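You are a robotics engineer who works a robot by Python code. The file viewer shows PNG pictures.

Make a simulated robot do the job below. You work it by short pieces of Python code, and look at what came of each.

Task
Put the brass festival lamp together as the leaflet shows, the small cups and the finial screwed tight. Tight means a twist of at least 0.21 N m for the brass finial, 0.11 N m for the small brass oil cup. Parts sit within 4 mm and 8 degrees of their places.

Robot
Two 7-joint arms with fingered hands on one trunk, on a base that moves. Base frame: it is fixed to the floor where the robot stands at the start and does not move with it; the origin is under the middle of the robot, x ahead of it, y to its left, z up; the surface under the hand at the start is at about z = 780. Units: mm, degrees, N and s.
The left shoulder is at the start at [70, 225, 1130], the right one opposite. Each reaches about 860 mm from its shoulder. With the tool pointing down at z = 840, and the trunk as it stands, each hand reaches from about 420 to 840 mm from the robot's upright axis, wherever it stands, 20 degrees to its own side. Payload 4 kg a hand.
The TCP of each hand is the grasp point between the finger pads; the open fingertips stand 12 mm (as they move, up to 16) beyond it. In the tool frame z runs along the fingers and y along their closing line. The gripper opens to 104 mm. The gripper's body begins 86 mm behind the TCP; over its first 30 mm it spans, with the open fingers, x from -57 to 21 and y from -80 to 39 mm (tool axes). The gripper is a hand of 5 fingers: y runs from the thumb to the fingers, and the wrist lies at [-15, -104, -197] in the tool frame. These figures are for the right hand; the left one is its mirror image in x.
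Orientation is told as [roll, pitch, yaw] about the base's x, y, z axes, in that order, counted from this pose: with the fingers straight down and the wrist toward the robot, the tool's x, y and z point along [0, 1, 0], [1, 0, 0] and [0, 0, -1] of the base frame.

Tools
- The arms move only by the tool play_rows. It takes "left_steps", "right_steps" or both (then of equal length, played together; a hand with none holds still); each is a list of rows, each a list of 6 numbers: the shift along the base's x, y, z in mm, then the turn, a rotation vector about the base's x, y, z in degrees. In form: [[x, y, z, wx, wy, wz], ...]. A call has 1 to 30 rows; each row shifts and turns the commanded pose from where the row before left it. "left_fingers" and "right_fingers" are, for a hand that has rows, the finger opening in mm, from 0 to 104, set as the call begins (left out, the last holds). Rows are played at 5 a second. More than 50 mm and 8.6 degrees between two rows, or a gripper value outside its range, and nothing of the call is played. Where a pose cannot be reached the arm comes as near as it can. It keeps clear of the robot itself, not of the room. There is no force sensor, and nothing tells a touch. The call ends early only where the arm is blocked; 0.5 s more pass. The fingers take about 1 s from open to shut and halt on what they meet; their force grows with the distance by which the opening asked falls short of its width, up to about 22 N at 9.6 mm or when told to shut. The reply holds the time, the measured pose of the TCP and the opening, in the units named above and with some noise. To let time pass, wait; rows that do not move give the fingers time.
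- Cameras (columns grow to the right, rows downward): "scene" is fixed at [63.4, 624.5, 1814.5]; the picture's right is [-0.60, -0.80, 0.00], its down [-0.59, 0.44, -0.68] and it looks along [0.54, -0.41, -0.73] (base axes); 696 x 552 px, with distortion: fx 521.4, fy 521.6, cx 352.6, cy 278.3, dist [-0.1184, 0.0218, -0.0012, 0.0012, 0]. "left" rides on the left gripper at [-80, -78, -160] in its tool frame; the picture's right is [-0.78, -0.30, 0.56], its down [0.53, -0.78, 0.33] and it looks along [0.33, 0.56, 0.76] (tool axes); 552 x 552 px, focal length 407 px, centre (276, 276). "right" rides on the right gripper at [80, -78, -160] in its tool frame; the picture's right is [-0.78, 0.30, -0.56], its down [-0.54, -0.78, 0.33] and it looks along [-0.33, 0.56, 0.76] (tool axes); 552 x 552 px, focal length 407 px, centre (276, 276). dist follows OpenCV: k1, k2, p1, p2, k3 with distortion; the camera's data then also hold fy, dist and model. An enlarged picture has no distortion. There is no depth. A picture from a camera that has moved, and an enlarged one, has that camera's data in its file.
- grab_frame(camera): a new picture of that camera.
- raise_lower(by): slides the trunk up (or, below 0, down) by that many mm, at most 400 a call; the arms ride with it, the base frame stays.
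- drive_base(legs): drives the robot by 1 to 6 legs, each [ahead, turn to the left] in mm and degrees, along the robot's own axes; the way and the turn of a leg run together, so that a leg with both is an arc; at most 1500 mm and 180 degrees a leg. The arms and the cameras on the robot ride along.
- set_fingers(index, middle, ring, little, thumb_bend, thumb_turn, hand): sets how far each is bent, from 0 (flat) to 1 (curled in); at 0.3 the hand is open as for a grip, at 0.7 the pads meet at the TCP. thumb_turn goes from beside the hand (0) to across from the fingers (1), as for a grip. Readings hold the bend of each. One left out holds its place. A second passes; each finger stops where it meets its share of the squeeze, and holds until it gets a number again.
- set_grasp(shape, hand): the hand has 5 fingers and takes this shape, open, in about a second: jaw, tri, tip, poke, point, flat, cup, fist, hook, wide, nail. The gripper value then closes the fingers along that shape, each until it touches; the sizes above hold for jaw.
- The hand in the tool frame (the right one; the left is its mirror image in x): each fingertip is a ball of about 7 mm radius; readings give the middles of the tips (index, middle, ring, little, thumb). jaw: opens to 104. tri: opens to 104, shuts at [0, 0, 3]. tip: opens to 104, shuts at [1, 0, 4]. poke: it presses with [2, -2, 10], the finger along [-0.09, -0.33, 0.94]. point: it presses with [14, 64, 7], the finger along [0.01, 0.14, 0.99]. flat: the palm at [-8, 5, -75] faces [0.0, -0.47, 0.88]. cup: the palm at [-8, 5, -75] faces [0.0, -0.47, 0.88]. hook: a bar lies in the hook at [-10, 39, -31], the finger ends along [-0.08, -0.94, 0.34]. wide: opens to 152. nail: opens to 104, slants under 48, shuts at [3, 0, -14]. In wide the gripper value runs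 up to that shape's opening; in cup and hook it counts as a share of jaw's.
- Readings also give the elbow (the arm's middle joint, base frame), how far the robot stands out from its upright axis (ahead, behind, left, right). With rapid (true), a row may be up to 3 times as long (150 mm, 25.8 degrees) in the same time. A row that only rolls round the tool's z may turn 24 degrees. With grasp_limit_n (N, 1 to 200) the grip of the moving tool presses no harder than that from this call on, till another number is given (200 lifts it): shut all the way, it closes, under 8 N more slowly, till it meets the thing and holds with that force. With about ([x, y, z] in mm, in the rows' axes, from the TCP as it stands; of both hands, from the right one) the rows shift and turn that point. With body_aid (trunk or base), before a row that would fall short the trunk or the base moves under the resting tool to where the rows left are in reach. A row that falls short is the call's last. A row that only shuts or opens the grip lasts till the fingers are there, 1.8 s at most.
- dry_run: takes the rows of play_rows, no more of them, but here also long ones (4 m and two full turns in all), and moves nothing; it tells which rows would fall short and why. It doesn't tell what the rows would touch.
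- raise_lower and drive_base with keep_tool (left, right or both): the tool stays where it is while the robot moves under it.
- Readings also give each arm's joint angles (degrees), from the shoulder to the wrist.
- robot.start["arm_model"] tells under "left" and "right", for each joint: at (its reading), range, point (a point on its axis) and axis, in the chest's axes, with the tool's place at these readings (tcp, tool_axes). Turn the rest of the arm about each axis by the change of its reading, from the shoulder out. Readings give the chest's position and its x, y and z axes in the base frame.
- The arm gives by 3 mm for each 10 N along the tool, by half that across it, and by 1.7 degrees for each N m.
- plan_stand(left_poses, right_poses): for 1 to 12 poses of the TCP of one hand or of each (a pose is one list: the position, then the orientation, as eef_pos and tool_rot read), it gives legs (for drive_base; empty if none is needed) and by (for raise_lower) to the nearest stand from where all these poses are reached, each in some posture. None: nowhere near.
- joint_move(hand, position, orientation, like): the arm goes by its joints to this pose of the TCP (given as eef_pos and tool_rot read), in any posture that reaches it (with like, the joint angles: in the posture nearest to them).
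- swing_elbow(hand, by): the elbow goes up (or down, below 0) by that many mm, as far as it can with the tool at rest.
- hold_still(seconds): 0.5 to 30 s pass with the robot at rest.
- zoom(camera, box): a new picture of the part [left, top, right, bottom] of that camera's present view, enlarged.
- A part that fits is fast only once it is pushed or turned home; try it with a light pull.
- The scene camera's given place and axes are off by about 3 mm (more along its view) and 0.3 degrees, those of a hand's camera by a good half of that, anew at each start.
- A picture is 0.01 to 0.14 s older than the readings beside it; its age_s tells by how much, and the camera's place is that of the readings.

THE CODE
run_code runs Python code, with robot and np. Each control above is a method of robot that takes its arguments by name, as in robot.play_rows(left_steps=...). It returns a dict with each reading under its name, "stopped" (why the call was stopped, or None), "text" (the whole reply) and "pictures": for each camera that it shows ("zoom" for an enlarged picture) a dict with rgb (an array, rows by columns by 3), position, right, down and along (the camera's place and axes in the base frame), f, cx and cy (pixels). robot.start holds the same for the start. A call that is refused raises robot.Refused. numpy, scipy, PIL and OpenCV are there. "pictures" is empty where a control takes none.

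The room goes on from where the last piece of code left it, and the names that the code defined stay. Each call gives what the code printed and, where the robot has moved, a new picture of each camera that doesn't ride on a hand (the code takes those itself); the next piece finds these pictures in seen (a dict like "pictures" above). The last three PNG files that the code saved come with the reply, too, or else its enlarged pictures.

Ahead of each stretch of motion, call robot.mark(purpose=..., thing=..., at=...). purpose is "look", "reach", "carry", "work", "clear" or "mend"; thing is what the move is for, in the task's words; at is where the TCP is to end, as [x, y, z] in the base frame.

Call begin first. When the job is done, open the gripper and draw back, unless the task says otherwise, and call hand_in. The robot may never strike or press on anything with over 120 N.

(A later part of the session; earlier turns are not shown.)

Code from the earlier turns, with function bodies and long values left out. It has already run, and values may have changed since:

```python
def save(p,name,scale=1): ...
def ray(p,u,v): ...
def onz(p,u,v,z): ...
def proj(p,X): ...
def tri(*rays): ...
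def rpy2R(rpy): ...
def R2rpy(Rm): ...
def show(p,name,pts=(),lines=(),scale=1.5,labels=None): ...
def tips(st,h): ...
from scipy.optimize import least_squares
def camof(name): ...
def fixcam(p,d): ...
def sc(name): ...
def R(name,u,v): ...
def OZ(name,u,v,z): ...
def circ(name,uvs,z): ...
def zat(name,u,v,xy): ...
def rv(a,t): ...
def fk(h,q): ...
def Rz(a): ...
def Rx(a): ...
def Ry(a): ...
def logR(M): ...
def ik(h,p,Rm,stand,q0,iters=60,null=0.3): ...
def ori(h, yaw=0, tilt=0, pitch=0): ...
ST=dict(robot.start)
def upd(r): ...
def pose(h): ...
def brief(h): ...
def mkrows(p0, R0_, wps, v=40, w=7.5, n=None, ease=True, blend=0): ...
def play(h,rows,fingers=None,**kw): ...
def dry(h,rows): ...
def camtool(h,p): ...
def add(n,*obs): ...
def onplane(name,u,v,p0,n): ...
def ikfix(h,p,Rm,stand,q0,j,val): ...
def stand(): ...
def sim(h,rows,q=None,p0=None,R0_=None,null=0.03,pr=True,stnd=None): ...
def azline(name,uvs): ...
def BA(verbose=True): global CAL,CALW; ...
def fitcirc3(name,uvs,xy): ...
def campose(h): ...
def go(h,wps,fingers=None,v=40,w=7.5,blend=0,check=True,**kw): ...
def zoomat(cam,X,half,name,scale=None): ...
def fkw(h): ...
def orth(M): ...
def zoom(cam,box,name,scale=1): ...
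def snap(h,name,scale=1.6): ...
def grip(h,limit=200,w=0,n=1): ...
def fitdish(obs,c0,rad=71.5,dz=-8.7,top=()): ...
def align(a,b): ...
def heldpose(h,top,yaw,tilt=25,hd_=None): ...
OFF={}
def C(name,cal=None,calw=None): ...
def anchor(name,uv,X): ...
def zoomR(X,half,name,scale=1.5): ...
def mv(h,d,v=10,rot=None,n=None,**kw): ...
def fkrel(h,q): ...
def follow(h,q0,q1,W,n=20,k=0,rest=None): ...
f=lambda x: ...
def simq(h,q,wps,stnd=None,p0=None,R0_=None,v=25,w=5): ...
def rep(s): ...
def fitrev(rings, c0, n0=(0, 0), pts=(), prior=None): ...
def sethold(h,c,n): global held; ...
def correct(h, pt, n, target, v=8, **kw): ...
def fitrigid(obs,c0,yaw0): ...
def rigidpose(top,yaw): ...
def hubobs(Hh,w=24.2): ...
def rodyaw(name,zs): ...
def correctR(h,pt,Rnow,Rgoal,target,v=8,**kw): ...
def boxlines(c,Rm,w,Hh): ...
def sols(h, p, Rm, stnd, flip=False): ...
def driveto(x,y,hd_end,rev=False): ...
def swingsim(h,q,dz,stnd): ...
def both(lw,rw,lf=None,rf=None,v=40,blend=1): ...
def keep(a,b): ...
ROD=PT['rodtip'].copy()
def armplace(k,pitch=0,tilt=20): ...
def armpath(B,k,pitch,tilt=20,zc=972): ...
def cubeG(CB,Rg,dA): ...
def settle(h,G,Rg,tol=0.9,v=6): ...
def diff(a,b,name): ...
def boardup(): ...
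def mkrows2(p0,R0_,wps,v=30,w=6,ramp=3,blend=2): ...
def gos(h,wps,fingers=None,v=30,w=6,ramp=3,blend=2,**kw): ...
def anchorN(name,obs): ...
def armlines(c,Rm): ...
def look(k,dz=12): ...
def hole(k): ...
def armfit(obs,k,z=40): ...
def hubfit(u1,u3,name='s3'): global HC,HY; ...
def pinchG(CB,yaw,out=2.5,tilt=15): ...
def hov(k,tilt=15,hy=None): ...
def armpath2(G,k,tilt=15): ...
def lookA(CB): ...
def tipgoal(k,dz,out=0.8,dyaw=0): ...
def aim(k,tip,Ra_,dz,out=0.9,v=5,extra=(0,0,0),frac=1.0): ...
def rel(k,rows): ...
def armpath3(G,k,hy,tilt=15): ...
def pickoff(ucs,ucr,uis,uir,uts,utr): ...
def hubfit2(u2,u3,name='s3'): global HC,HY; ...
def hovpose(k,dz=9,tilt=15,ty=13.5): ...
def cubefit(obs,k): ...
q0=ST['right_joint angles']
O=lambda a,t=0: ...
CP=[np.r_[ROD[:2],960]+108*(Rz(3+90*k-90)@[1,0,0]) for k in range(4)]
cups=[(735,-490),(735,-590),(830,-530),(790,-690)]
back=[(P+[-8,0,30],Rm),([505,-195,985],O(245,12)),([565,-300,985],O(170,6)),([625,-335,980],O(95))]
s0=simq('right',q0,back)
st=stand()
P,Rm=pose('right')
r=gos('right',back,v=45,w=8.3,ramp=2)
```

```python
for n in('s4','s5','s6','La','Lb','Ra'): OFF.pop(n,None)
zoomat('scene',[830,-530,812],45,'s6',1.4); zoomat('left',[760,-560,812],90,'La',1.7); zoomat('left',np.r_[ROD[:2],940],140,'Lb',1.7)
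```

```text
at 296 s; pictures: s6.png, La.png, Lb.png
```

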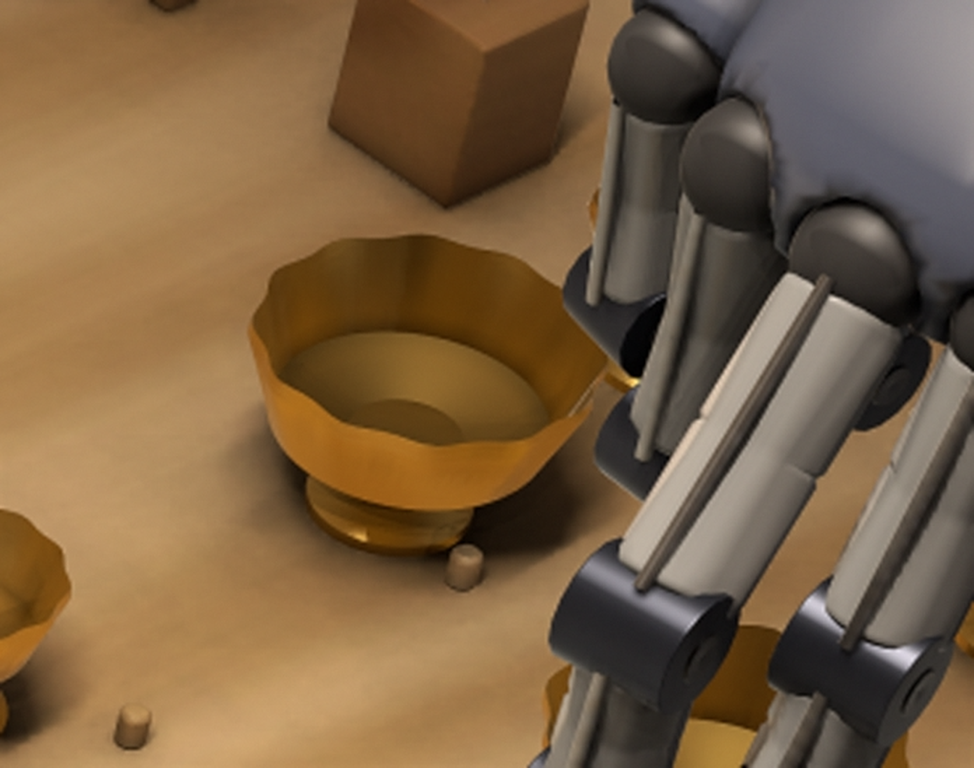

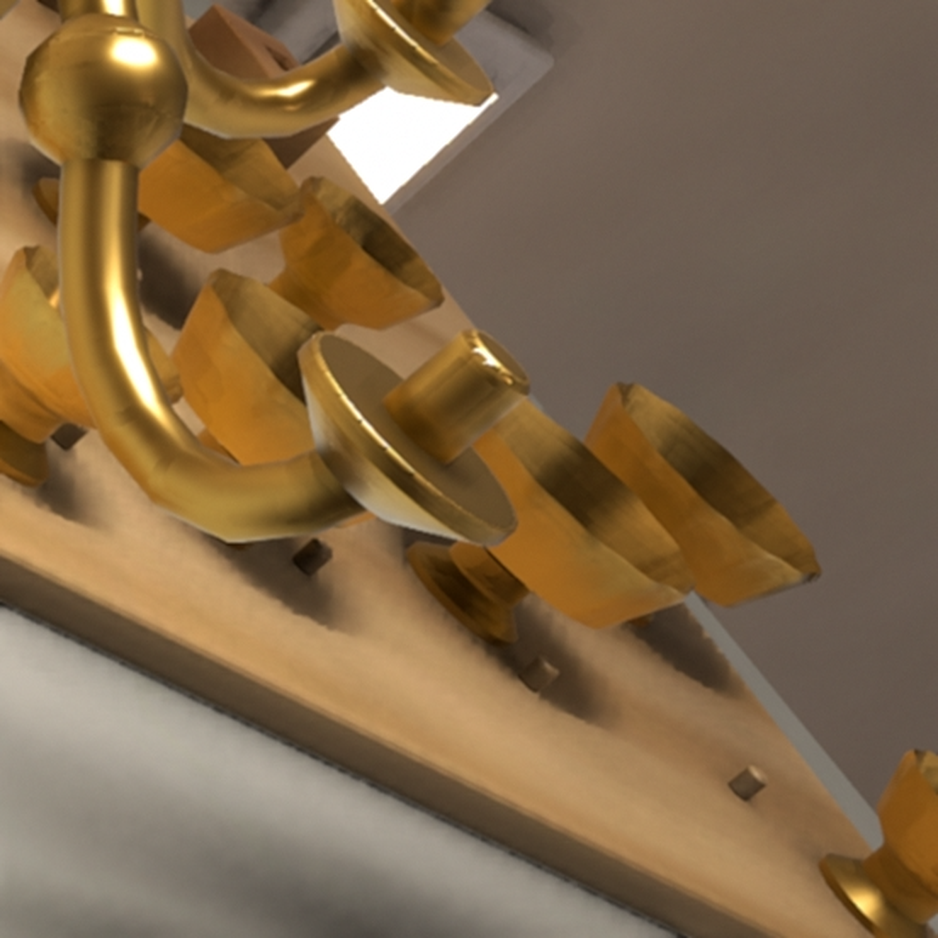

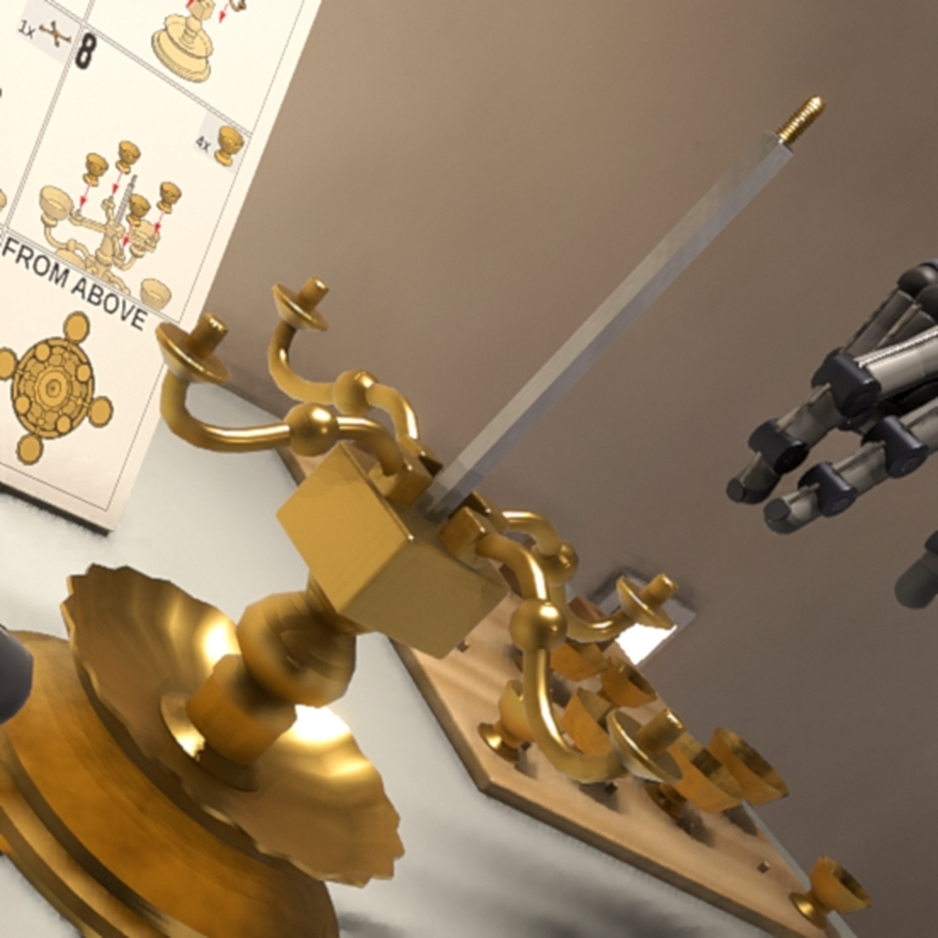

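```python
def fitcup(name,rim,foot,c0,zb=790.5):
    def f(x):
        out=[]
        for uvs,r,z in[(rim,x[2],x[3]),(foot,x[4],zb)]:
            for uv in uvs: out.append(np.linalg.norm(OZ(name,*uv,z)[:2]-x[:2])-r)
        return out
    s=least_squares(f,[c0[0],c0[1],30,826,14]); print(s.x.round(1),np.round(s.fun,1)); return s.x
x=fitcup('s6',[(250,330),(275,270),(340,238),(425,235),(500,252),(607,362),(565,420),(470,445),(370,432),(290,390)],[(305,495),(330,535),(400,555),(450,546),(473,520)],(830,-530))
OFF['s4']=np.array([0,-0.3,0.2])
print('rod',tri(R('s4',559,66),R('Lb',819,101)), OZ('s4',559,66,1074))
anchorN('Lb',[((411,538),OZ('s4',487,472,922.7)),((819,101),OZ('s4',559,66,1074))])
PEG={}
for k,a_,b_ in[(0,(695,217),(671,582)),(1,(253,191),(320,284)),(2,(265,515),(219,322)),(3,(746,546),(675,720))]:
    X,r=tri(R('s4',*a_),R('Lb',*b_)); PEG[k]=X; d=X-ROD; print(k,X.round(1),r,'r',np.hypot(*d[:2]).round(1),'az',(np.degrees(np.arctan2(d[1],d[0]))+90-90*k+180)%360-180)
```

```text
[ 835.  -520.8   27.   822.6   13.2] [ 0.4  0.1  0.2 -0.2 -0.2  0.1 -0.3 -0.3  0.   0.1 -0.5  0.  -0.1  0.2  0.3]
rod (array([ 577.56, -119.03, 1070.67]), [0.88, 0.88]) [ 575.76 -114.94 1074.  ]
Lb off [1.4 1.2 2.7] spread 0.7
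0 [ 580.8 -224.3  943.4] [0.64, 0.64] r 109.3 az 2.7735212863988465
1 [ 684.9 -110.7  942.7] [0.8, 0.8] r 109.5 az 2.3481894729738713
2 [569.4  -5.8 943.4] [0.33, 0.33] r 109.5 az 3.1843696279987057
3 [ 466.8 -120.5  942.5] [0.2, 0.2] r 108.8 az 2.779344294665691
at 296 s; pictures: none, as the robot has not moved
```

```python
LC=np.array([835,-520.8,822.6]); O=lambda a,t=0:ori('right',a,t,0)
def cupG(LC,yaw): return LC+[0,0,-3.5]+np.array([1.2,-1.5,1.0]),O(yaw)
G,Rg=cupG(LC,20); wps=[(G+[-50,40,80],O(30)),(G+[0,0,28],Rg)]
print(rep(simq('right',ST['right_joint angles'],wps)))
robot.mark(purpose='reach',thing='large cup',at=list(G))
gos('right',wps,fingers=74,v=45,w=8,ramp=2)
def lookC(X):
    for n in('s5','Lb','Rb'): OFF.pop(n,None)
    zoomat('scene',X+[0,0,0],65,'s5',1.4); zoomat('right',X+[0,0,0],62,'Rb',1.6)
lookC(LC); zoomat('scene',[750,-580,810],130,'s6',1.4); print(ST['right_fingertips'])
```

```text
q [ -2.  40.  19.  92.  38. -64.   2.] margins [ 58.  63. 127.  20.  87.  29. 143.] err 0 minJ6 64 el_end [ 453. -672.  999.] ymax -672 zmin 999
right t 298.7 [836.8, -523.4, 847.1] [-0.2, -0.1, 19.9] w 74.4 q [-2.5, 40.1, 18.5, 92.2, 38.2, -64.0, 1.7] el [451.3, -671.9, 1000.1]
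[[7.8, 44.3, 4.1], [-9.3, 44.3, 4.2], [-25.0, -7.0, -55.6], [-36.0, -7.8, -62.1], [0.2, -45.2, 3.2]]
at 299 s; pictures: scene, s5.png, Rb.png, s6.png
```

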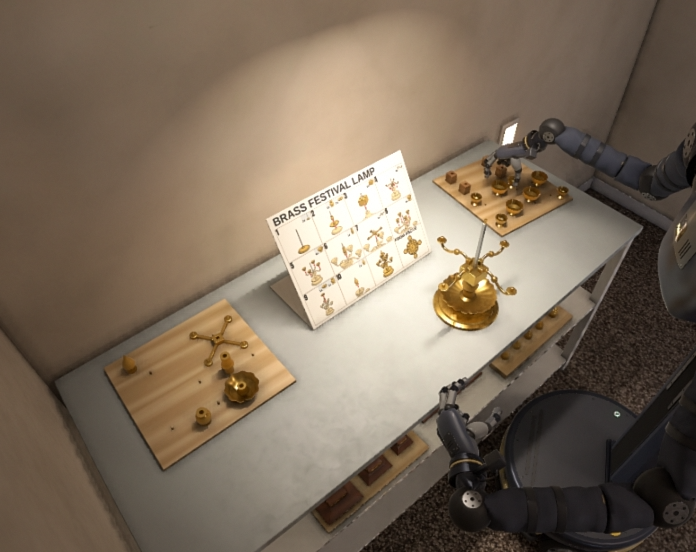

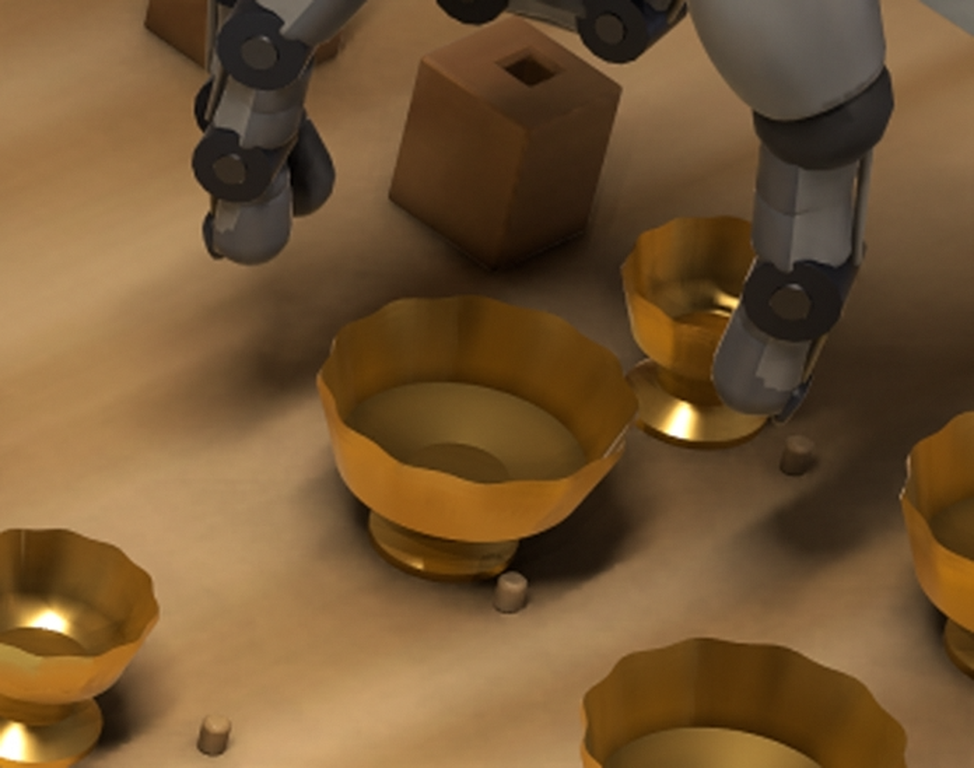

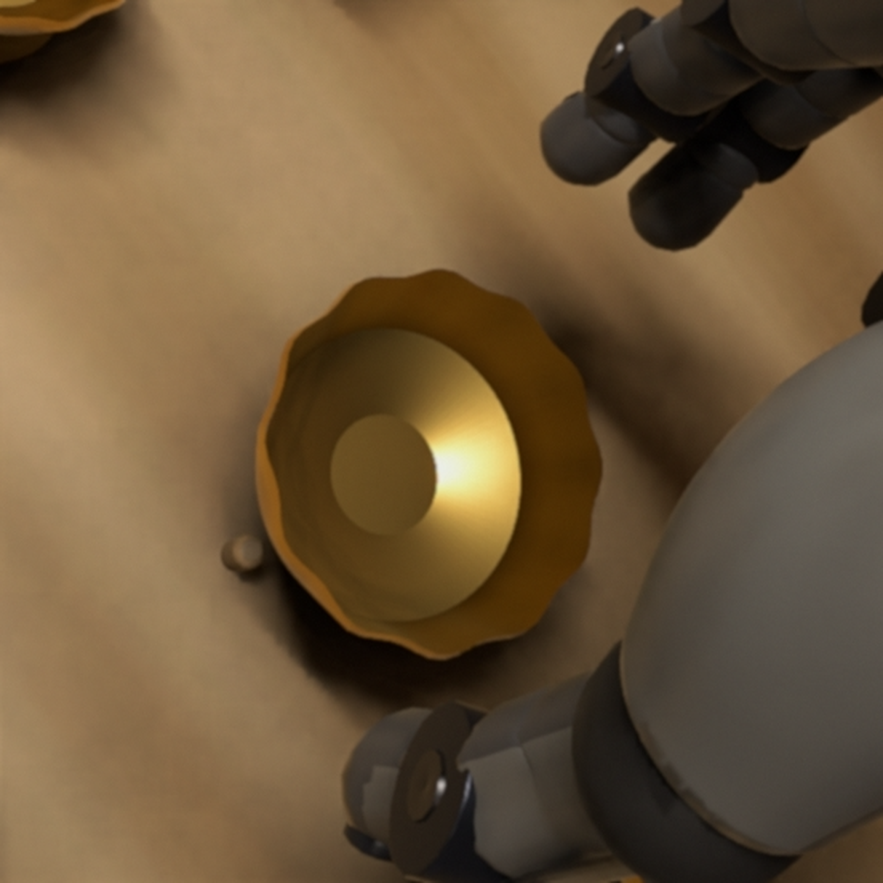

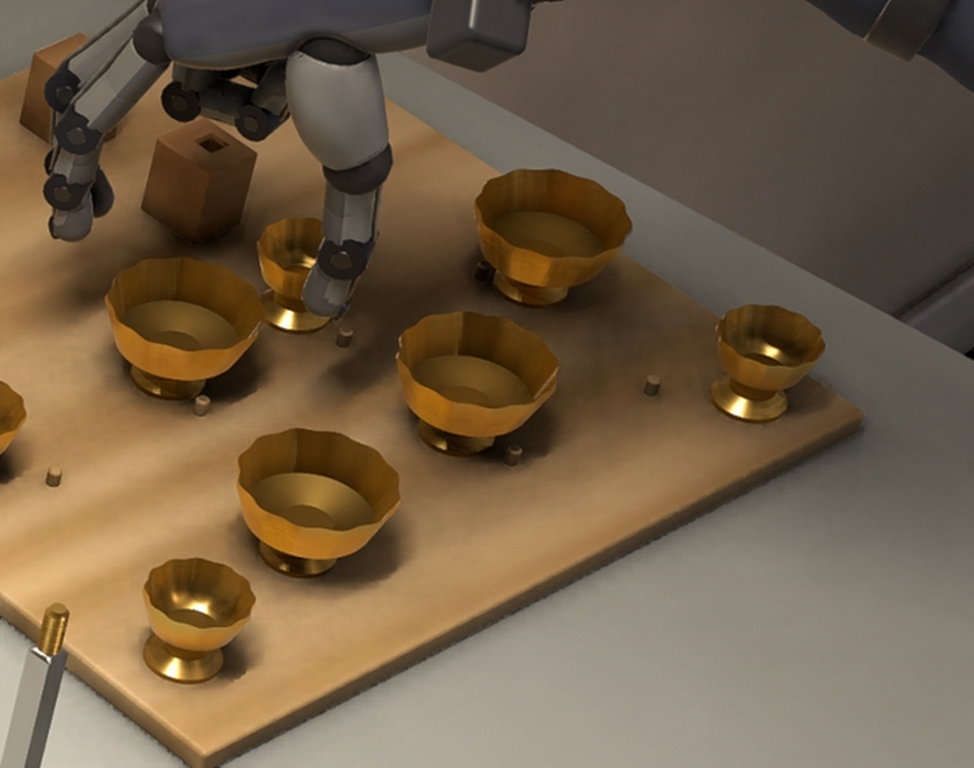

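```python
rimR=[(260,445),(290,340),(360,280),(440,268),(520,300),(580,372),(602,465),(587,560),(525,635),(443,659),(360,635)]
rimS=[(317,378),(335,333),(395,300),(470,296),(545,312),(605,350),(637,405),(560,475),(480,482),(400,460),(350,425)]
print(circ('Rb',rimR,822.6)); print(circ('s5',rimS,822.6))
for z in(821,822,823,824,825): print(z,circ('Rb',rimR,z)[:2],circ('s5',rimS,z)[:2])
print('bottom disc',circ('Rb',[(330,472),(383,413),(437,475),(385,535)],806)[:2],circ('Rb',[(330,472),(383,413),(437,475),(385,535)],803)[:2])
LCS={n:OZ('s6',*uv,822.6) for n,uv in[('L1',(184,303)),('L2',(319,479)),('L3',(477,360)),('L4',(553,213))]}; print(LCS)
Ti,_=tri(R('s5',252,228),R('Rb',585,140)); Tt,_=tri(R('s5',756,373),R('Rb',400,775)); rd=tips(ST,'right'); print(Ti-rd[0],Tt-rd[4])
```

```text
(array([ 835.34, -521.81,  822.6 ]), np.float64(55.4), array([ 0.1,  0.1, -0.2, -0.1,  0.2,  0.3, -0.3,  0. , -0. , -0. ,  0. ]))
(array([ 835.55, -520.87,  822.6 ]), np.float64(53.5), array([ 0.7,  0.1,  0. , -0.4,  0. , -0.2,  0.5, -0.3,  0.2, -0.1, -0.6]))
821 (array([ 836.2 , -522.22,  821.  ]), np.float64(55.9)) (array([ 836.8 , -522.72,  821.  ]), np.float64(53.6))
822 (array([ 835.66, -521.96,  822.  ]), np.float64(55.6)) (array([ 836.02, -521.57,  822.  ]), np.float64(53.6))
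823 (array([ 835.12, -521.71,  823.  ]), np.float64(55.3)) (array([ 835.24, -520.41,  823.  ]), np.float64(53.5))
824 (array([ 834.58, -521.45,  824.  ]), np.float64(55.0)) (array([ 834.46, -519.26,  824.  ]), np.float64(53.4))
825 (array([ 834.04, -521.2 ,  825.  ]), np.float64(54.7)) (array([ 833.68, -518.1 ,  825.  ]), np.float64(53.4))
bottom disc (array([ 834.64, -521.19,  806.  ]), np.float64(18.0)) (array([ 836.12, -521.89,  803.  ]), np.float64(18.3))
{'L1': array([ 835.68, -520.64,  822.6 ]), 'L2': array([ 742.64, -484.32,  822.6 ]), 'L3': array([ 752.9 , -576.78,  822.6 ]), 'L4': array([ 792.03, -664.57,  822.6 ])}
[-0.86  0.14 -0.32] [-0.99  0.75 -0.53]
at 299 s; pictures: none, as the robot has not moved
```

```python
def cuppath(G,k,yp,ypl,dz=14):
    E=np.r_[PEG[k][:2],963+dz]+[1.2,-1.5,0]
    w=[(G+[0,0,45],O(yp))]
    if k==2: w+=[([760,-330,985],O(ypl)),([690,-110,1005],O(ypl)),(E+[35,0,22],O(ypl))]
    if k==1: w+=[([760,-300,975],O(ypl-10)),(E+[12,-35,20],O(ypl))]
    if k==3: w+=[([640,-390,975],O(ypl-15)),([490,-270,1000],O(ypl)),(E+[-5,-40,20],O(ypl))]
    if k==0: w+=[(E+[50,-85,15],O(ypl-10))]
    return w+[(E,O(ypl))]
q=ST['right_joint angles']
for plan in([(2,'L1',20,30),(1,'L4',20,60),(3,'L3',20,75),(0,'L2',20,70)],[(2,'L1',20,38),(1,'L4',10,55),(3,'L3',20,85),(0,'L2',20,80)]):
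  q=ST['right_joint angles']
  for k,n,yp,ypl in plan:
    G,Rg=cupG(LCS[n],yp); w=cuppath(G,k,yp,ypl)
    s=simq('right',q,[(G+[0,0,40],Rg),(G,Rg)]+w+[(w[-1][0]-[0,0,14],None)]); print(k,rep(s))
    q=simq('right',s['q'],[(w[-1][0]+[0,0,20],None)]+w[-2:0:-1])['q']
```

```text
2 q [  40.   -5.  -45.   94.   -3. -101.   48.] margins [ 64.  18. 102.  28. 125.  12. 124.] err 0 minJ6 61 el_end [ 482. -342. 1005.] ymax -333 zmin 994
1 q [ 38.  19. -30. 100.  32. -85.  10.] margins [ 45.  42. 105.  28. 109.  22. 151.] err 0 minJ6 60 el_end [ 550. -465. 1010.] ymax -465 zmin 1005
3 q [ 30.  18. -49. 128.  26. -95.  24.] margins [ 39.  41.  98.  -6. 104.  13. 146.] err 0 minJ6 59 el_end [ 514. -473.  980.] ymax -469 zmin 980
0 q [ 21.  38. -26. 130.  43. -86.  14.] margins [ 45.  61. 121.  10. 102.  27. 151.] err 0 minJ6 61 el_end [ 526. -596. 1006.] ymax -596 zmin 1006
2 q [ 40.  -2. -45.  96.   2. -98.  42.] margins [ 64.  21. 102.  30. 125.  15. 130.] err 0 minJ6 61 el_end [ 491. -352. 1004.] ymax -343 zmin 994
1 q [ 37.  18. -30. 101.  27. -87.  15.] margins [ 46.  41. 105.  29. 118.  23. 157.] err 0 minJ6 60 el_end [ 545. -460. 1007.] ymax -460 zmin 1003
3 q [ 32.  20. -47. 127.  35. -91.  16.] margins [ 39.  43. 100.  -3.  94.  18. 154.] err 0 minJ6 58 el_end [ 525. -480.  987.] ymax -478 zmin 987
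0 q [ 23.  40. -27. 128.  52. -83.   4.] margins [ 44.  63. 120.  14.  93.  30. 151.] err 0 minJ6 61 el_end [ 535. -603. 1016.] ymax -603 zmin 1007
at 299 s; pictures: none, as the robot has not moved
```

```python
P,Rm=pose('right'); d=np.array([836.6,-521.7,819.7])-P
mv('right',d,v=12)
grip('right',12,0,1)
robot.mark(purpose='carry',thing='large cup',at=list(np.r_[PEG[2][:2],977]))
mv('right',[-3,6,42],v=16)
P,Rm=pose('right'); lookC(P+[0,0,-5]); zoomat('left',P+[0,0,-10],60,'Lb',1.7)
```

```text
right t 300.0 [836.2, -521.0, 820.4] [-0.2, -0.1, 19.9] w 74.4 q [-2.4, 38.3, 17.0, 89.1, 37.1, -60.3, 0.5] el [445.7, -667.1, 992.8]
right t 301.7 [836.1, -521.2, 820.3] [-0.2, -0.1, 19.9] w 44.1 q [-2.5, 38.3, 17.0, 89.2, 37.1, -60.3, 0.5] el [445.7, -667.1, 992.8]
[[8.5, 26.8, 4.1], [-9.3, 27.4, 4.4], [-25.3, -7.2, -56.9], [-36.0, -8.0, -63.1], [0.2, -33.0, 3.4]] [0.54, 0.55, 0.96, 0.98, 0.51, 1.0]
right t 303.0 [832.4, -515.5, 862.5] [0.1, 0.1, 19.9] w 42.1 q [-1.8, 39.8, 19.1, 94.9, 37.6, -67.2, 2.9] el [454.2, -668.3, 999.9]
at 303 s; pictures: scene, s5.png, Rb.png, Lb.png
```

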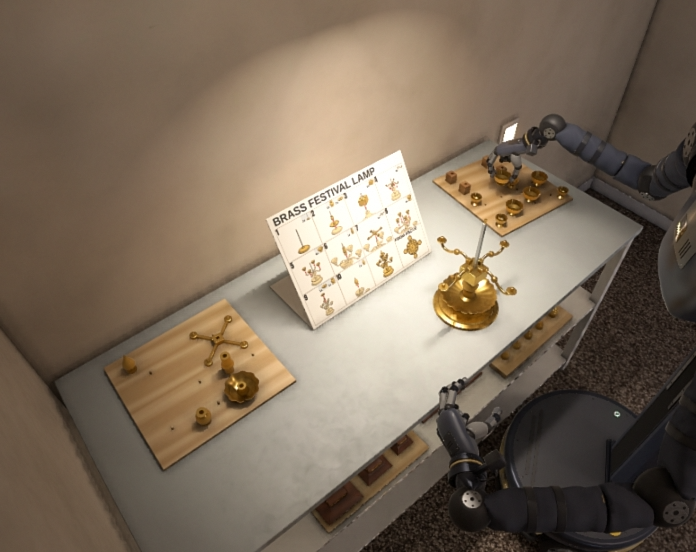

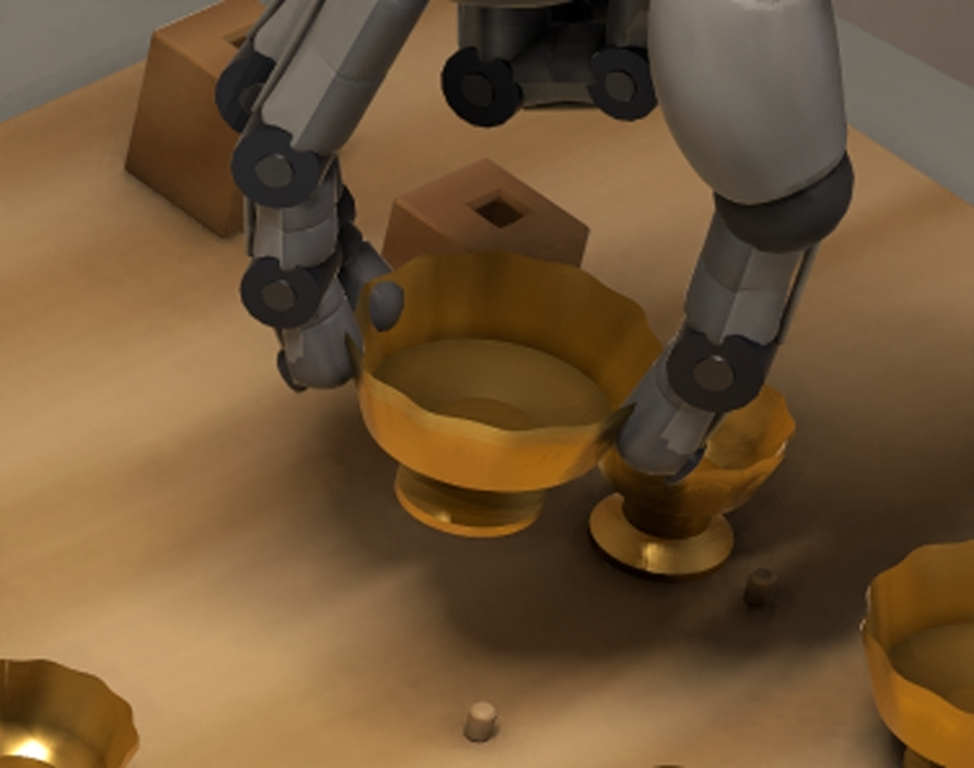

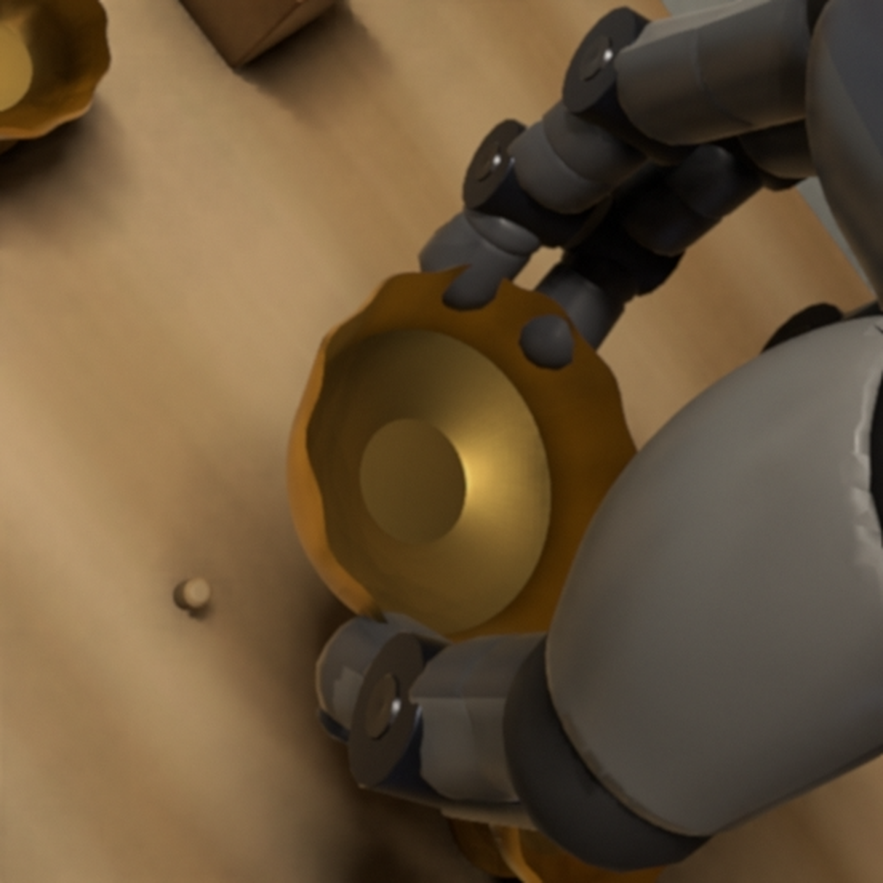

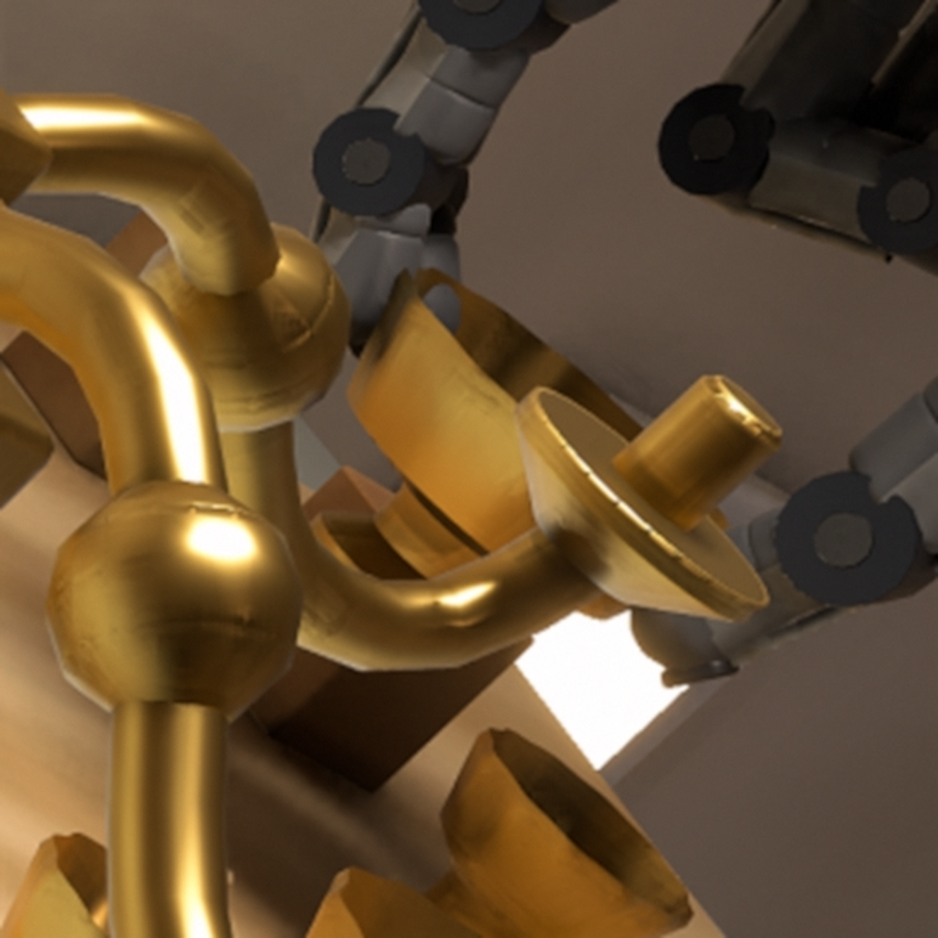

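```python
OFF['Rb']=np.array([-0.3,0.7,0])
best=None
for dw,dzw in[(44,-14),(45,-13),(46,-14),(44,-12),(46,-12),(45,-15)]:
    rings=[('Rb',[(325,340),(390,275),(550,295),(610,370),(636,450),(307,440),(330,545)],54.5,0),('Rb',[(359,480),(410,418),(467,485),(418,545)],18.1,-18),('Rb',[(410,329),(500,380),(551,490),(520,590),(450,630)],dw,dzw),
    ('s5',[(395,272),(470,254),(550,258),(625,295),(660,345),(600,420),(510,431),(425,407),(362,365)],53.7,0),('s5',[(394,487),(420,520),(480,537),(530,522),(541,505)],26.4,-32.3),('s5',[(380,362),(470,339),(560,360),(608,410)],dw,dzw)]
    print(dw,dzw); c,n=fitrev(rings,P+[0,0,3])
```

```text
44 -14
top [ 830.04 -516.38  866.36] axis [ 0.03 -0.01  1.  ] lean 1.9 res [-0.5 -0.  -0.   0.1  0.1  0.  -0.2 -0.3  0.6 -0.  -0.7  1.1  1.8  0.2  0.1  0.2  0.2 -0.3 -1.2 -0.6  0.2  0.4 -0.1  0.4 -0.2  0.   0.5  0.5  1.1  1.  -0.1
  0.2  0.4  1.4]
45 -13
top [ 830.08 -516.37  866.1 ] axis [ 0.04 -0.03  1.  ] lean 2.7 res [-0.5 -0.  -0.2 -0.2 -0.2 -0.1 -0.2 -0.1  0.6 -0.4 -0.7  1.8  2.4  0.8  0.7  0.7 -0.1 -0.8 -1.8 -1.   0.   0.4 -0.2  0.3 -0.1  0.1  0.9  0.8  1.3  0.8  0.6
  0.8  1.   2.2]
46 -14
top [ 830.05 -516.29  866.22] axis [ 0.04 -0.02  1.  ] lean 2.5 res [-0.4  0.1 -0.2 -0.1 -0.2 -0.  -0.2 -0.1  0.6 -0.4 -0.8  2.1  2.3  0.6  0.8  1.2 -0.  -0.7 -1.6 -0.9  0.   0.4 -0.2  0.3 -0.1  0.1  0.8  0.8  1.2  0.9  0.6
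  0.3  0.6  2.2]
44 -12
top [ 830.08 -516.43  866.01] axis [ 0.04 -0.03  1.  ] lean 2.8 res [-0.6 -0.1 -0.3 -0.3 -0.3 -0.1 -0.2 -0.   0.5 -0.5 -0.7  1.5  2.5  0.9  0.6  0.1 -0.2 -0.9 -1.9 -1.1 -0.   0.4 -0.2  0.3 -0.1  0.   0.9  0.9  1.4  0.8  0.6
  1.3  1.5  2.1]
46 -12
top [ 830.13 -516.35  865.85] axis [ 0.05 -0.03  1.  ] lean 3.4 res [-0.5  0.  -0.4 -0.5 -0.6 -0.1 -0.3  0.2  0.5 -0.8 -0.8  2.6  3.   1.3  1.2  1.2 -0.5 -1.3 -2.3 -1.5 -0.2  0.3 -0.3  0.3  0.   0.1  1.2  1.1  1.5  0.7  1.4
  1.5  1.7  3. ]
45 -15
top [ 830.02 -516.29  866.48] axis [ 0.03 -0.01  1.  ] lean 1.8 res [-0.4  0.1  0.   0.2  0.2  0.1 -0.1 -0.4  0.6  0.  -0.8  1.4  1.7  0.1  0.2  0.8  0.3 -0.1 -1.1 -0.5  0.2  0.4 -0.1  0.4 -0.2  0.   0.5  0.4  1.   1.  -0.2
 -0.2 -0.   1.4]
at 303 s; pictures: none, as the robot has not moved
```

```python
zoomat('scene',LCS['L2']+[0,0,-14],38,'s6',1.4); zoomat('left',LCS['L3']+[0,0,-14],40,'La',1.7)
```

```text
at 303 s; pictures: s6.png, La.png
```

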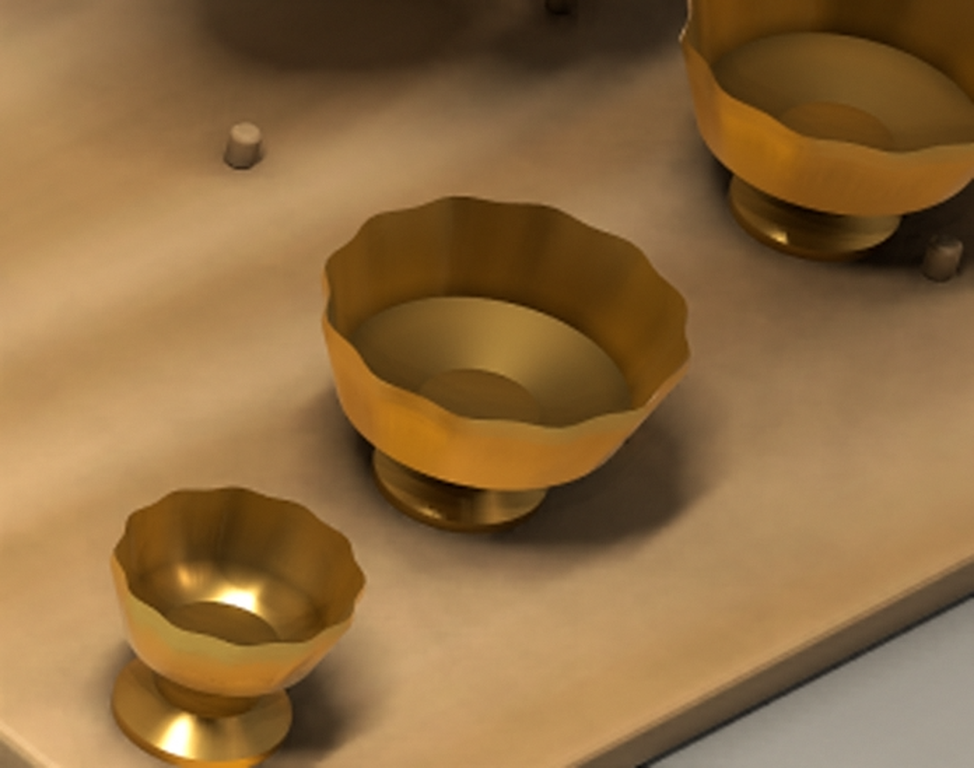

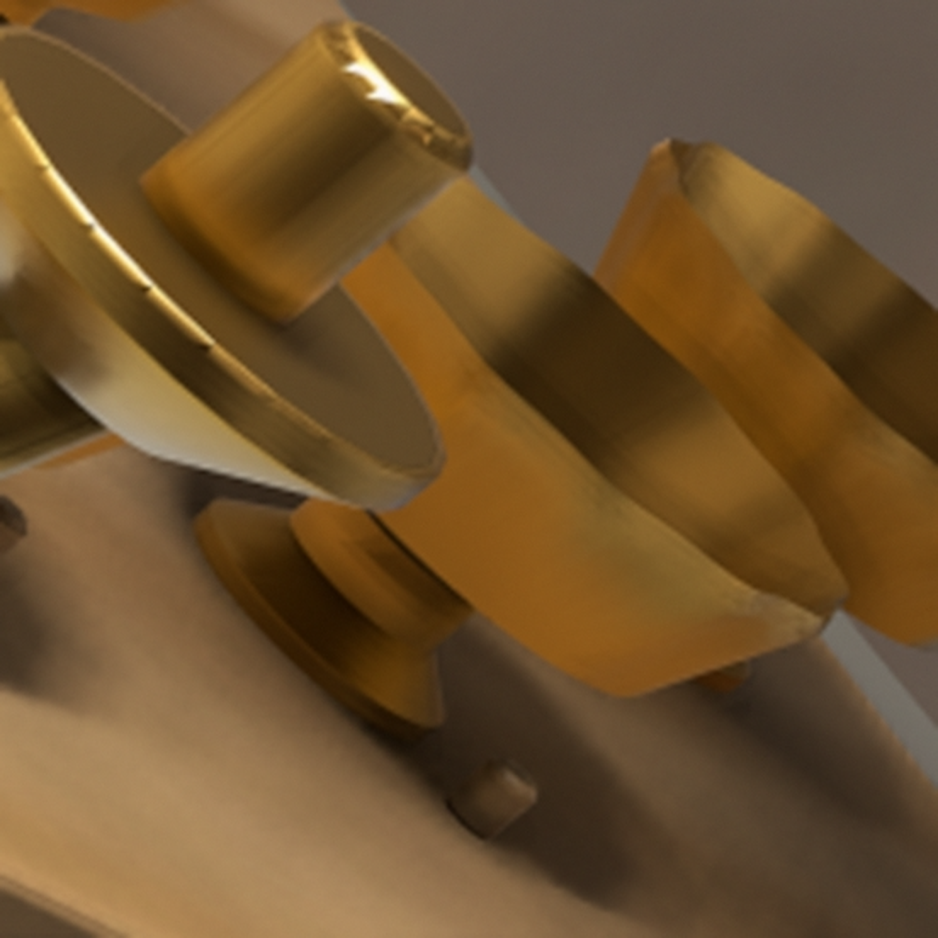

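```python
OFF.pop('s6',None)
cc,dd,_=circ('s6',[(323,270),(370,218),(455,196),(550,207),(630,244),(680,298),(690,358),(640,410),(560,428),(465,418),(385,380),(330,325)],822.6); print(cc,dd); LCS['L2']=cc
def ringz(name,uvs,xy):
    s=least_squares(lambda x:[np.linalg.norm(OZ(name,*uv,x[0])[:2]-xy[:2])-x[1]/2 for uv in uvs],[805,30]); return (s.x-[822.6,0]).round(1),np.round(s.fun,1)
print('wall',ringz('s6',[(356,335),(400,305),(465,296),(545,314),(600,350),(630,392)],cc))
print('disc',ringz('s6',[(421,390),(445,372),(480,369),(520,383),(541,410)],cc))
print('foot',ringz('s6',[(373,470),(395,508),(470,532),(525,520),(547,497)],cc))
print('outer wall bottom',ringz('s6',[(345,410),(400,462),(470,487),(540,489),(595,468)],cc))
```

```text
[ 742.51 -484.05  822.6 ] 54.1
wall (array([-14.4,  42.2]), array([-0.3, -0.1,  0.1, -0. , -0.2,  0.5]))
disc (array([-18.4,  17.9]), array([-0.2, -0.2, -0. ,  0.2,  0.3]))
foot (array([-32.1,  26.1]), array([-0.3,  0.3, -0.1, -0.1,  0.3]))
outer wall bottom (array([-17. ,  42.1]), array([-0. , -0.2,  0. ,  0.2,  0. ]))
at 303 s; pictures: none, as the robot has not moved
```

```python
brief('right'); brief('left'); print(stand()); print(OFF.keys())
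```

```text
right t 303.0 [832.4, -515.5, 862.5] [0.1, 0.1, 19.9] w 42.1 q [-1.8, 39.8, 19.1, 94.9, 37.6, -67.2, 2.9] el [454.2, -668.3, 999.9]
left t 303.0 [320.9, 135.1, 929.7] [-75.8, -7.2, 10.9] w 66.9 q [4.3, 38.3, 6.1, 73.5, 120.7, -88.8, -19.5] el [-15.0, 64.8, 991.7]
(np.float64(138.1), np.float64(-351.5), np.float64(34.319369284880246), np.float64(1249.2))
dict_keys(['s2', 's4', 'Rb'])
at 303 s; pictures: none, as the robot has not moved
```

```python
p=robot.grab_frame(camera='scene')['pictures']['scene']; save(p,'sc.png',1.6)
zoomat('scene',np.array([575,-115,940.]),170,'s5',1.4)
P,Rm=pose('right'); q=ST['right_joints'] if 'right_joints' in ST else None
print([k for k in ST.keys()])
```

```text
['stopped', 'text', 't', 'left_eef_pos', 'left_tool_rot', 'left_width', 'left_shape', 'left_bend', 'left_fingertips', 'left_joint angles', 'left_elbow', 'right_eef_pos', 'right_tool_rot', 'right_width', 'right_shape', 'right_bend', 'right_fingertips', 'right_joint angles', 'right_elbow', 'trunk travel left (down, up)', 'robot x, y, heading', 'stands out', 'chest position', 'chest axes', 'pictures', 'arm_model', "left joints allow a turn about the tool's z of", 'stopped in leg 2', 'stopped in leg 1', "right joints allow a turn about the tool's z of", 'right hand out of reach, approached as far as the arm can', 'cut short', 'left hand out of reach, approached as far as the arm can']
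at 303 s; pictures: sc.png, s5.png
```

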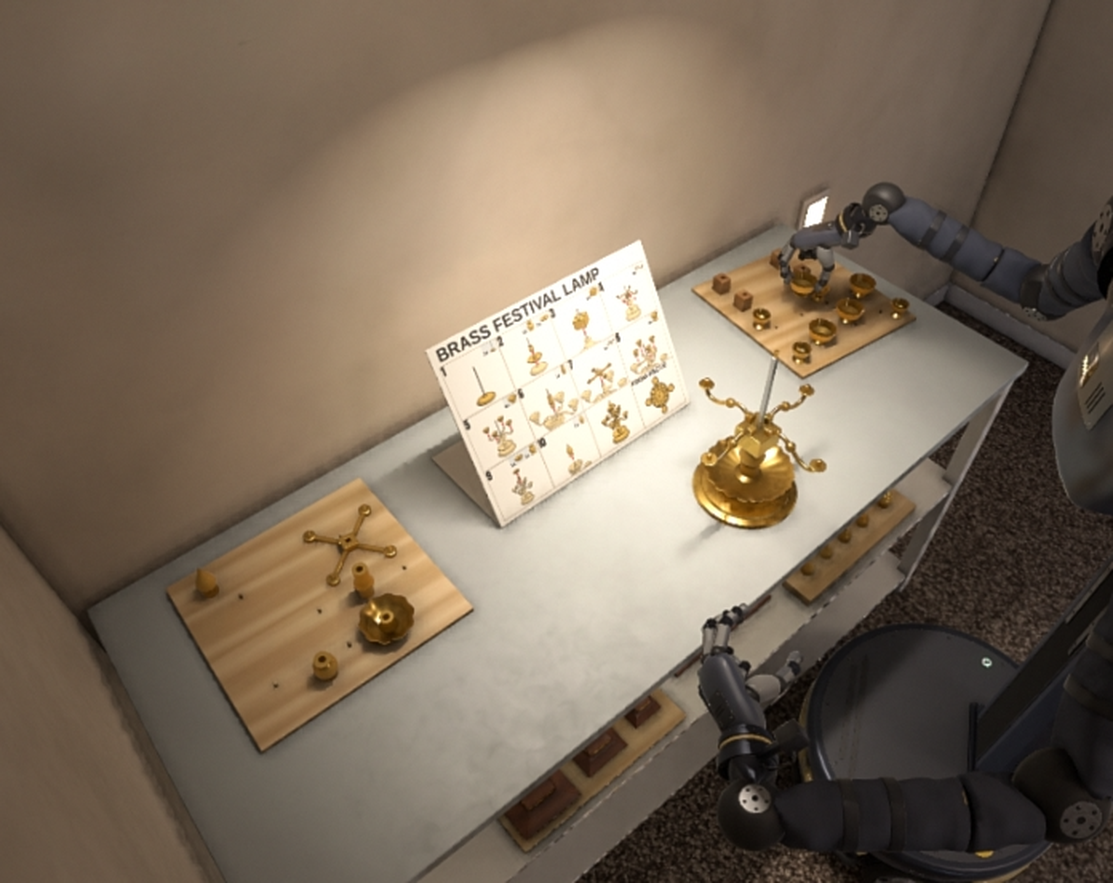

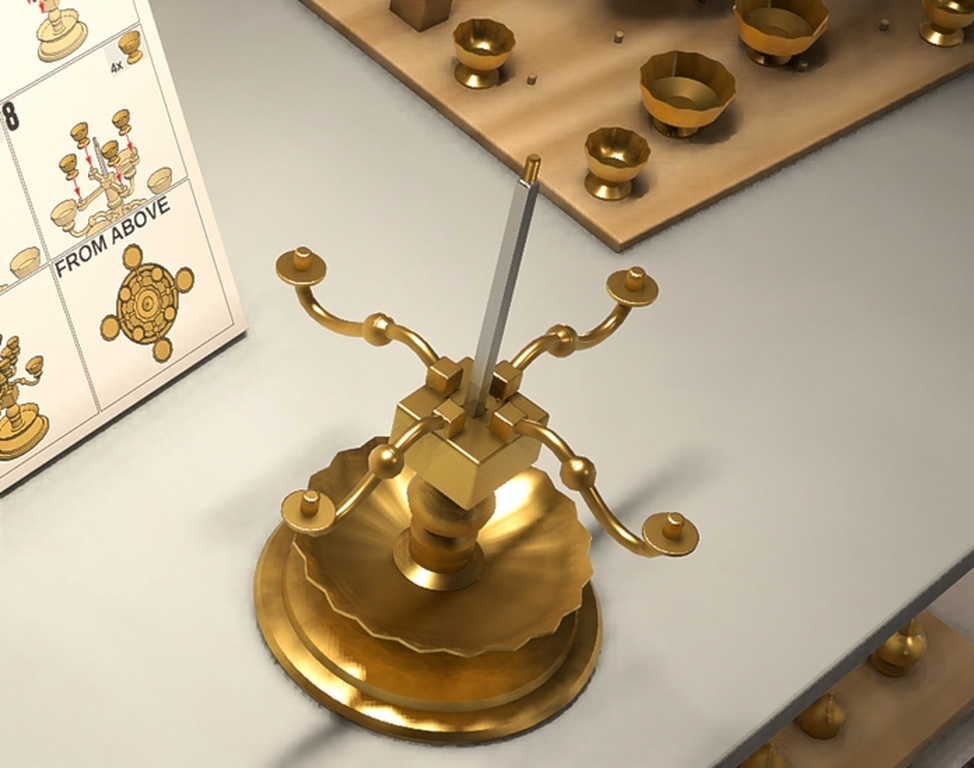

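```python
sethold('right',np.array([830.0,-516.3,866.4]),np.array([0.025,-0.01,1])/np.linalg.norm([0.025,-0.01,1]))
E,RE=heldpose('right',np.r_[PEG[2][:2],981],35,0); print(E,R2rpy(RE))
w=[([825,-500,905],O(22)),([765,-330,990],O(35)),([705,-115,1012],O(35)),([660,-25,1010],O(35)),(E+[18,3,16],RE),(E,RE)]
s=simq('right',ST['right_joint angles'],w); print(rep(s))
p0,R0_=pose('right'); rows=mkrows2(p0,R0_,w,36,6,3,2); print(len(rows),dry('right',rows))
```

```text
in tool {'c': array([ 0.07, -2.54, -3.9 ]), 'n': array([-0.02,  0.02, -1.  ])} angle to tool axis 1.4
[571.6   -4.46 977.15] [-0.93 -1.05 35.01]
q [  41.   -3.  -45.   95.   -0. -100.   44.] margins [ 64.  20. 102.  30. 125.  15. 128.] err 0 minJ6 67 el_end [ 491. -342. 1012.] ymax -336 zmin 1004
22 every row is in reach
at 303 s; pictures: scene
```

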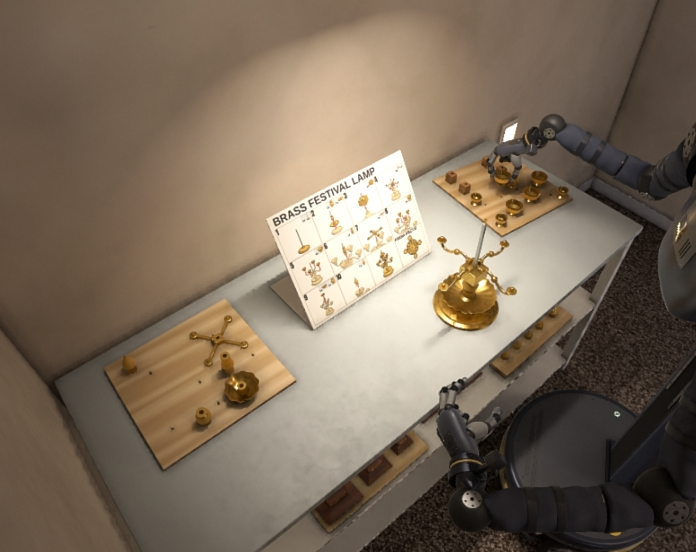

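```python
def segd(A,B,P):
    AB=B-A; t=np.clip(((P-A)@AB)/(AB@AB),0,1); return np.linalg.norm(P-(A+np.outer(t,AB)),axis=1)
def lamp_pts(cups=(),small=(),top=1074):
    pts=[(ROD[0],ROD[1],z,5) for z in np.arange(930,top+1,8)]
    for k in range(4):
        c=np.array(PEG[k]); pts.append((c[0],c[1],938,12))
        if k in cups:
            for a in np.arange(0,360,30): pts.append((c[0]+25*np.cos(np.radians(a)),c[1]+25*np.sin(np.radians(a)),963,3))
    for s_ in small: pts.append(s_)
    return np.array(pts,float)
def clear(h,Q,obs,stnd=None,w=50):
    stnd=stnd or stand(); x,y,hd_,zc=stnd; Rb=Rz(hd_); o=np.array([x,y,zc]); m=np.array([1 if h=='right' else -1,1,1.]); best={}
    caps={'palm1':([2,0,-85],[-2,-75,-160],28),'palm2':([-36,0,-85],[-30,-75,-160],28),'wrist':([-15,-80,-165],[-15,-104,-197],42),'cam':([80,-78,-160],[30,-90,-175],26),
          'thumb':([0,-w/2-7,0],[0,-58,-75],13),'thumbb':([0,-58,-75],[-5,-55,-115],24),'index':([6,w/2+7,0],[10,55,-45],11),'index2':([10,55,-45],[10,20,-90],12),'mid':([-11,w/2+7,0],[-11,55,-45],11),'rest':([-30,50,-40],[-46,40,-50],14)}
    for i,q in enumerate(Q):
        pp,RR,P,A=fk(h,q); p=Rb@pp+o; Rm=Rb@RR; el=Rb@P[3]+o; wr=p+Rm@(np.array([-15,-104,-197.])*m); sh=Rb@P[1]+o
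        L={'fore':(el,wr,48),'elbow':(el,el+[0,0,.1],65),'upper':(sh,el,55)}
        for k,(a,b,r) in caps.items(): L[k]=(p+Rm@(np.array(a)*m),p+Rm@(np.array(b)*m),r)
        for k,(a,b,r) in L.items():
            d=(segd(a,b,obs[:,:3])-obs[:,3]-r).min()
            if k not in best or d<best[k][0]: best[k]=(round(float(d)),i)
    return dict(sorted(best.items(),key=lambda kv:kv[1][0])[:5])
print(clear('right',s['Q'],lamp_pts()),len(s['Q']))
robot.mark(purpose='carry',thing='large oil cup',at=[float(x) for x in E])
cl=clear('right',s['Q'][:-2],lamp_pts())
if min(v[0] for v in cl.values())>12:
    gos('right',w,v=36,w=6)
    X=np.array(PEG[2])+[0,0,15]
    zoomat('scene',X,50,'s5',1.4); zoomat('left',X,55,'Lb',1.7); OFF.pop('Rb',None); zoomat('right',X,55,'Rb',1.6)
```

```text
{'thumb': (23, 27), 'index': (30, 27), 'mid': (31, 27), 'thumbb': (32, 22), 'palm2': (37, 27)} 28
right t 307.7 [574.2, -4.2, 977.6] [-0.7, -0.9, 34.8] w 42.0 q [51.2, 4.4, -57.7, 95.3, 13.5, -98.9, 58.1] el [545.0, -356.7, 1048.5]
at 308 s; pictures: scene, s5.png, Lb.png, Rb.png
```

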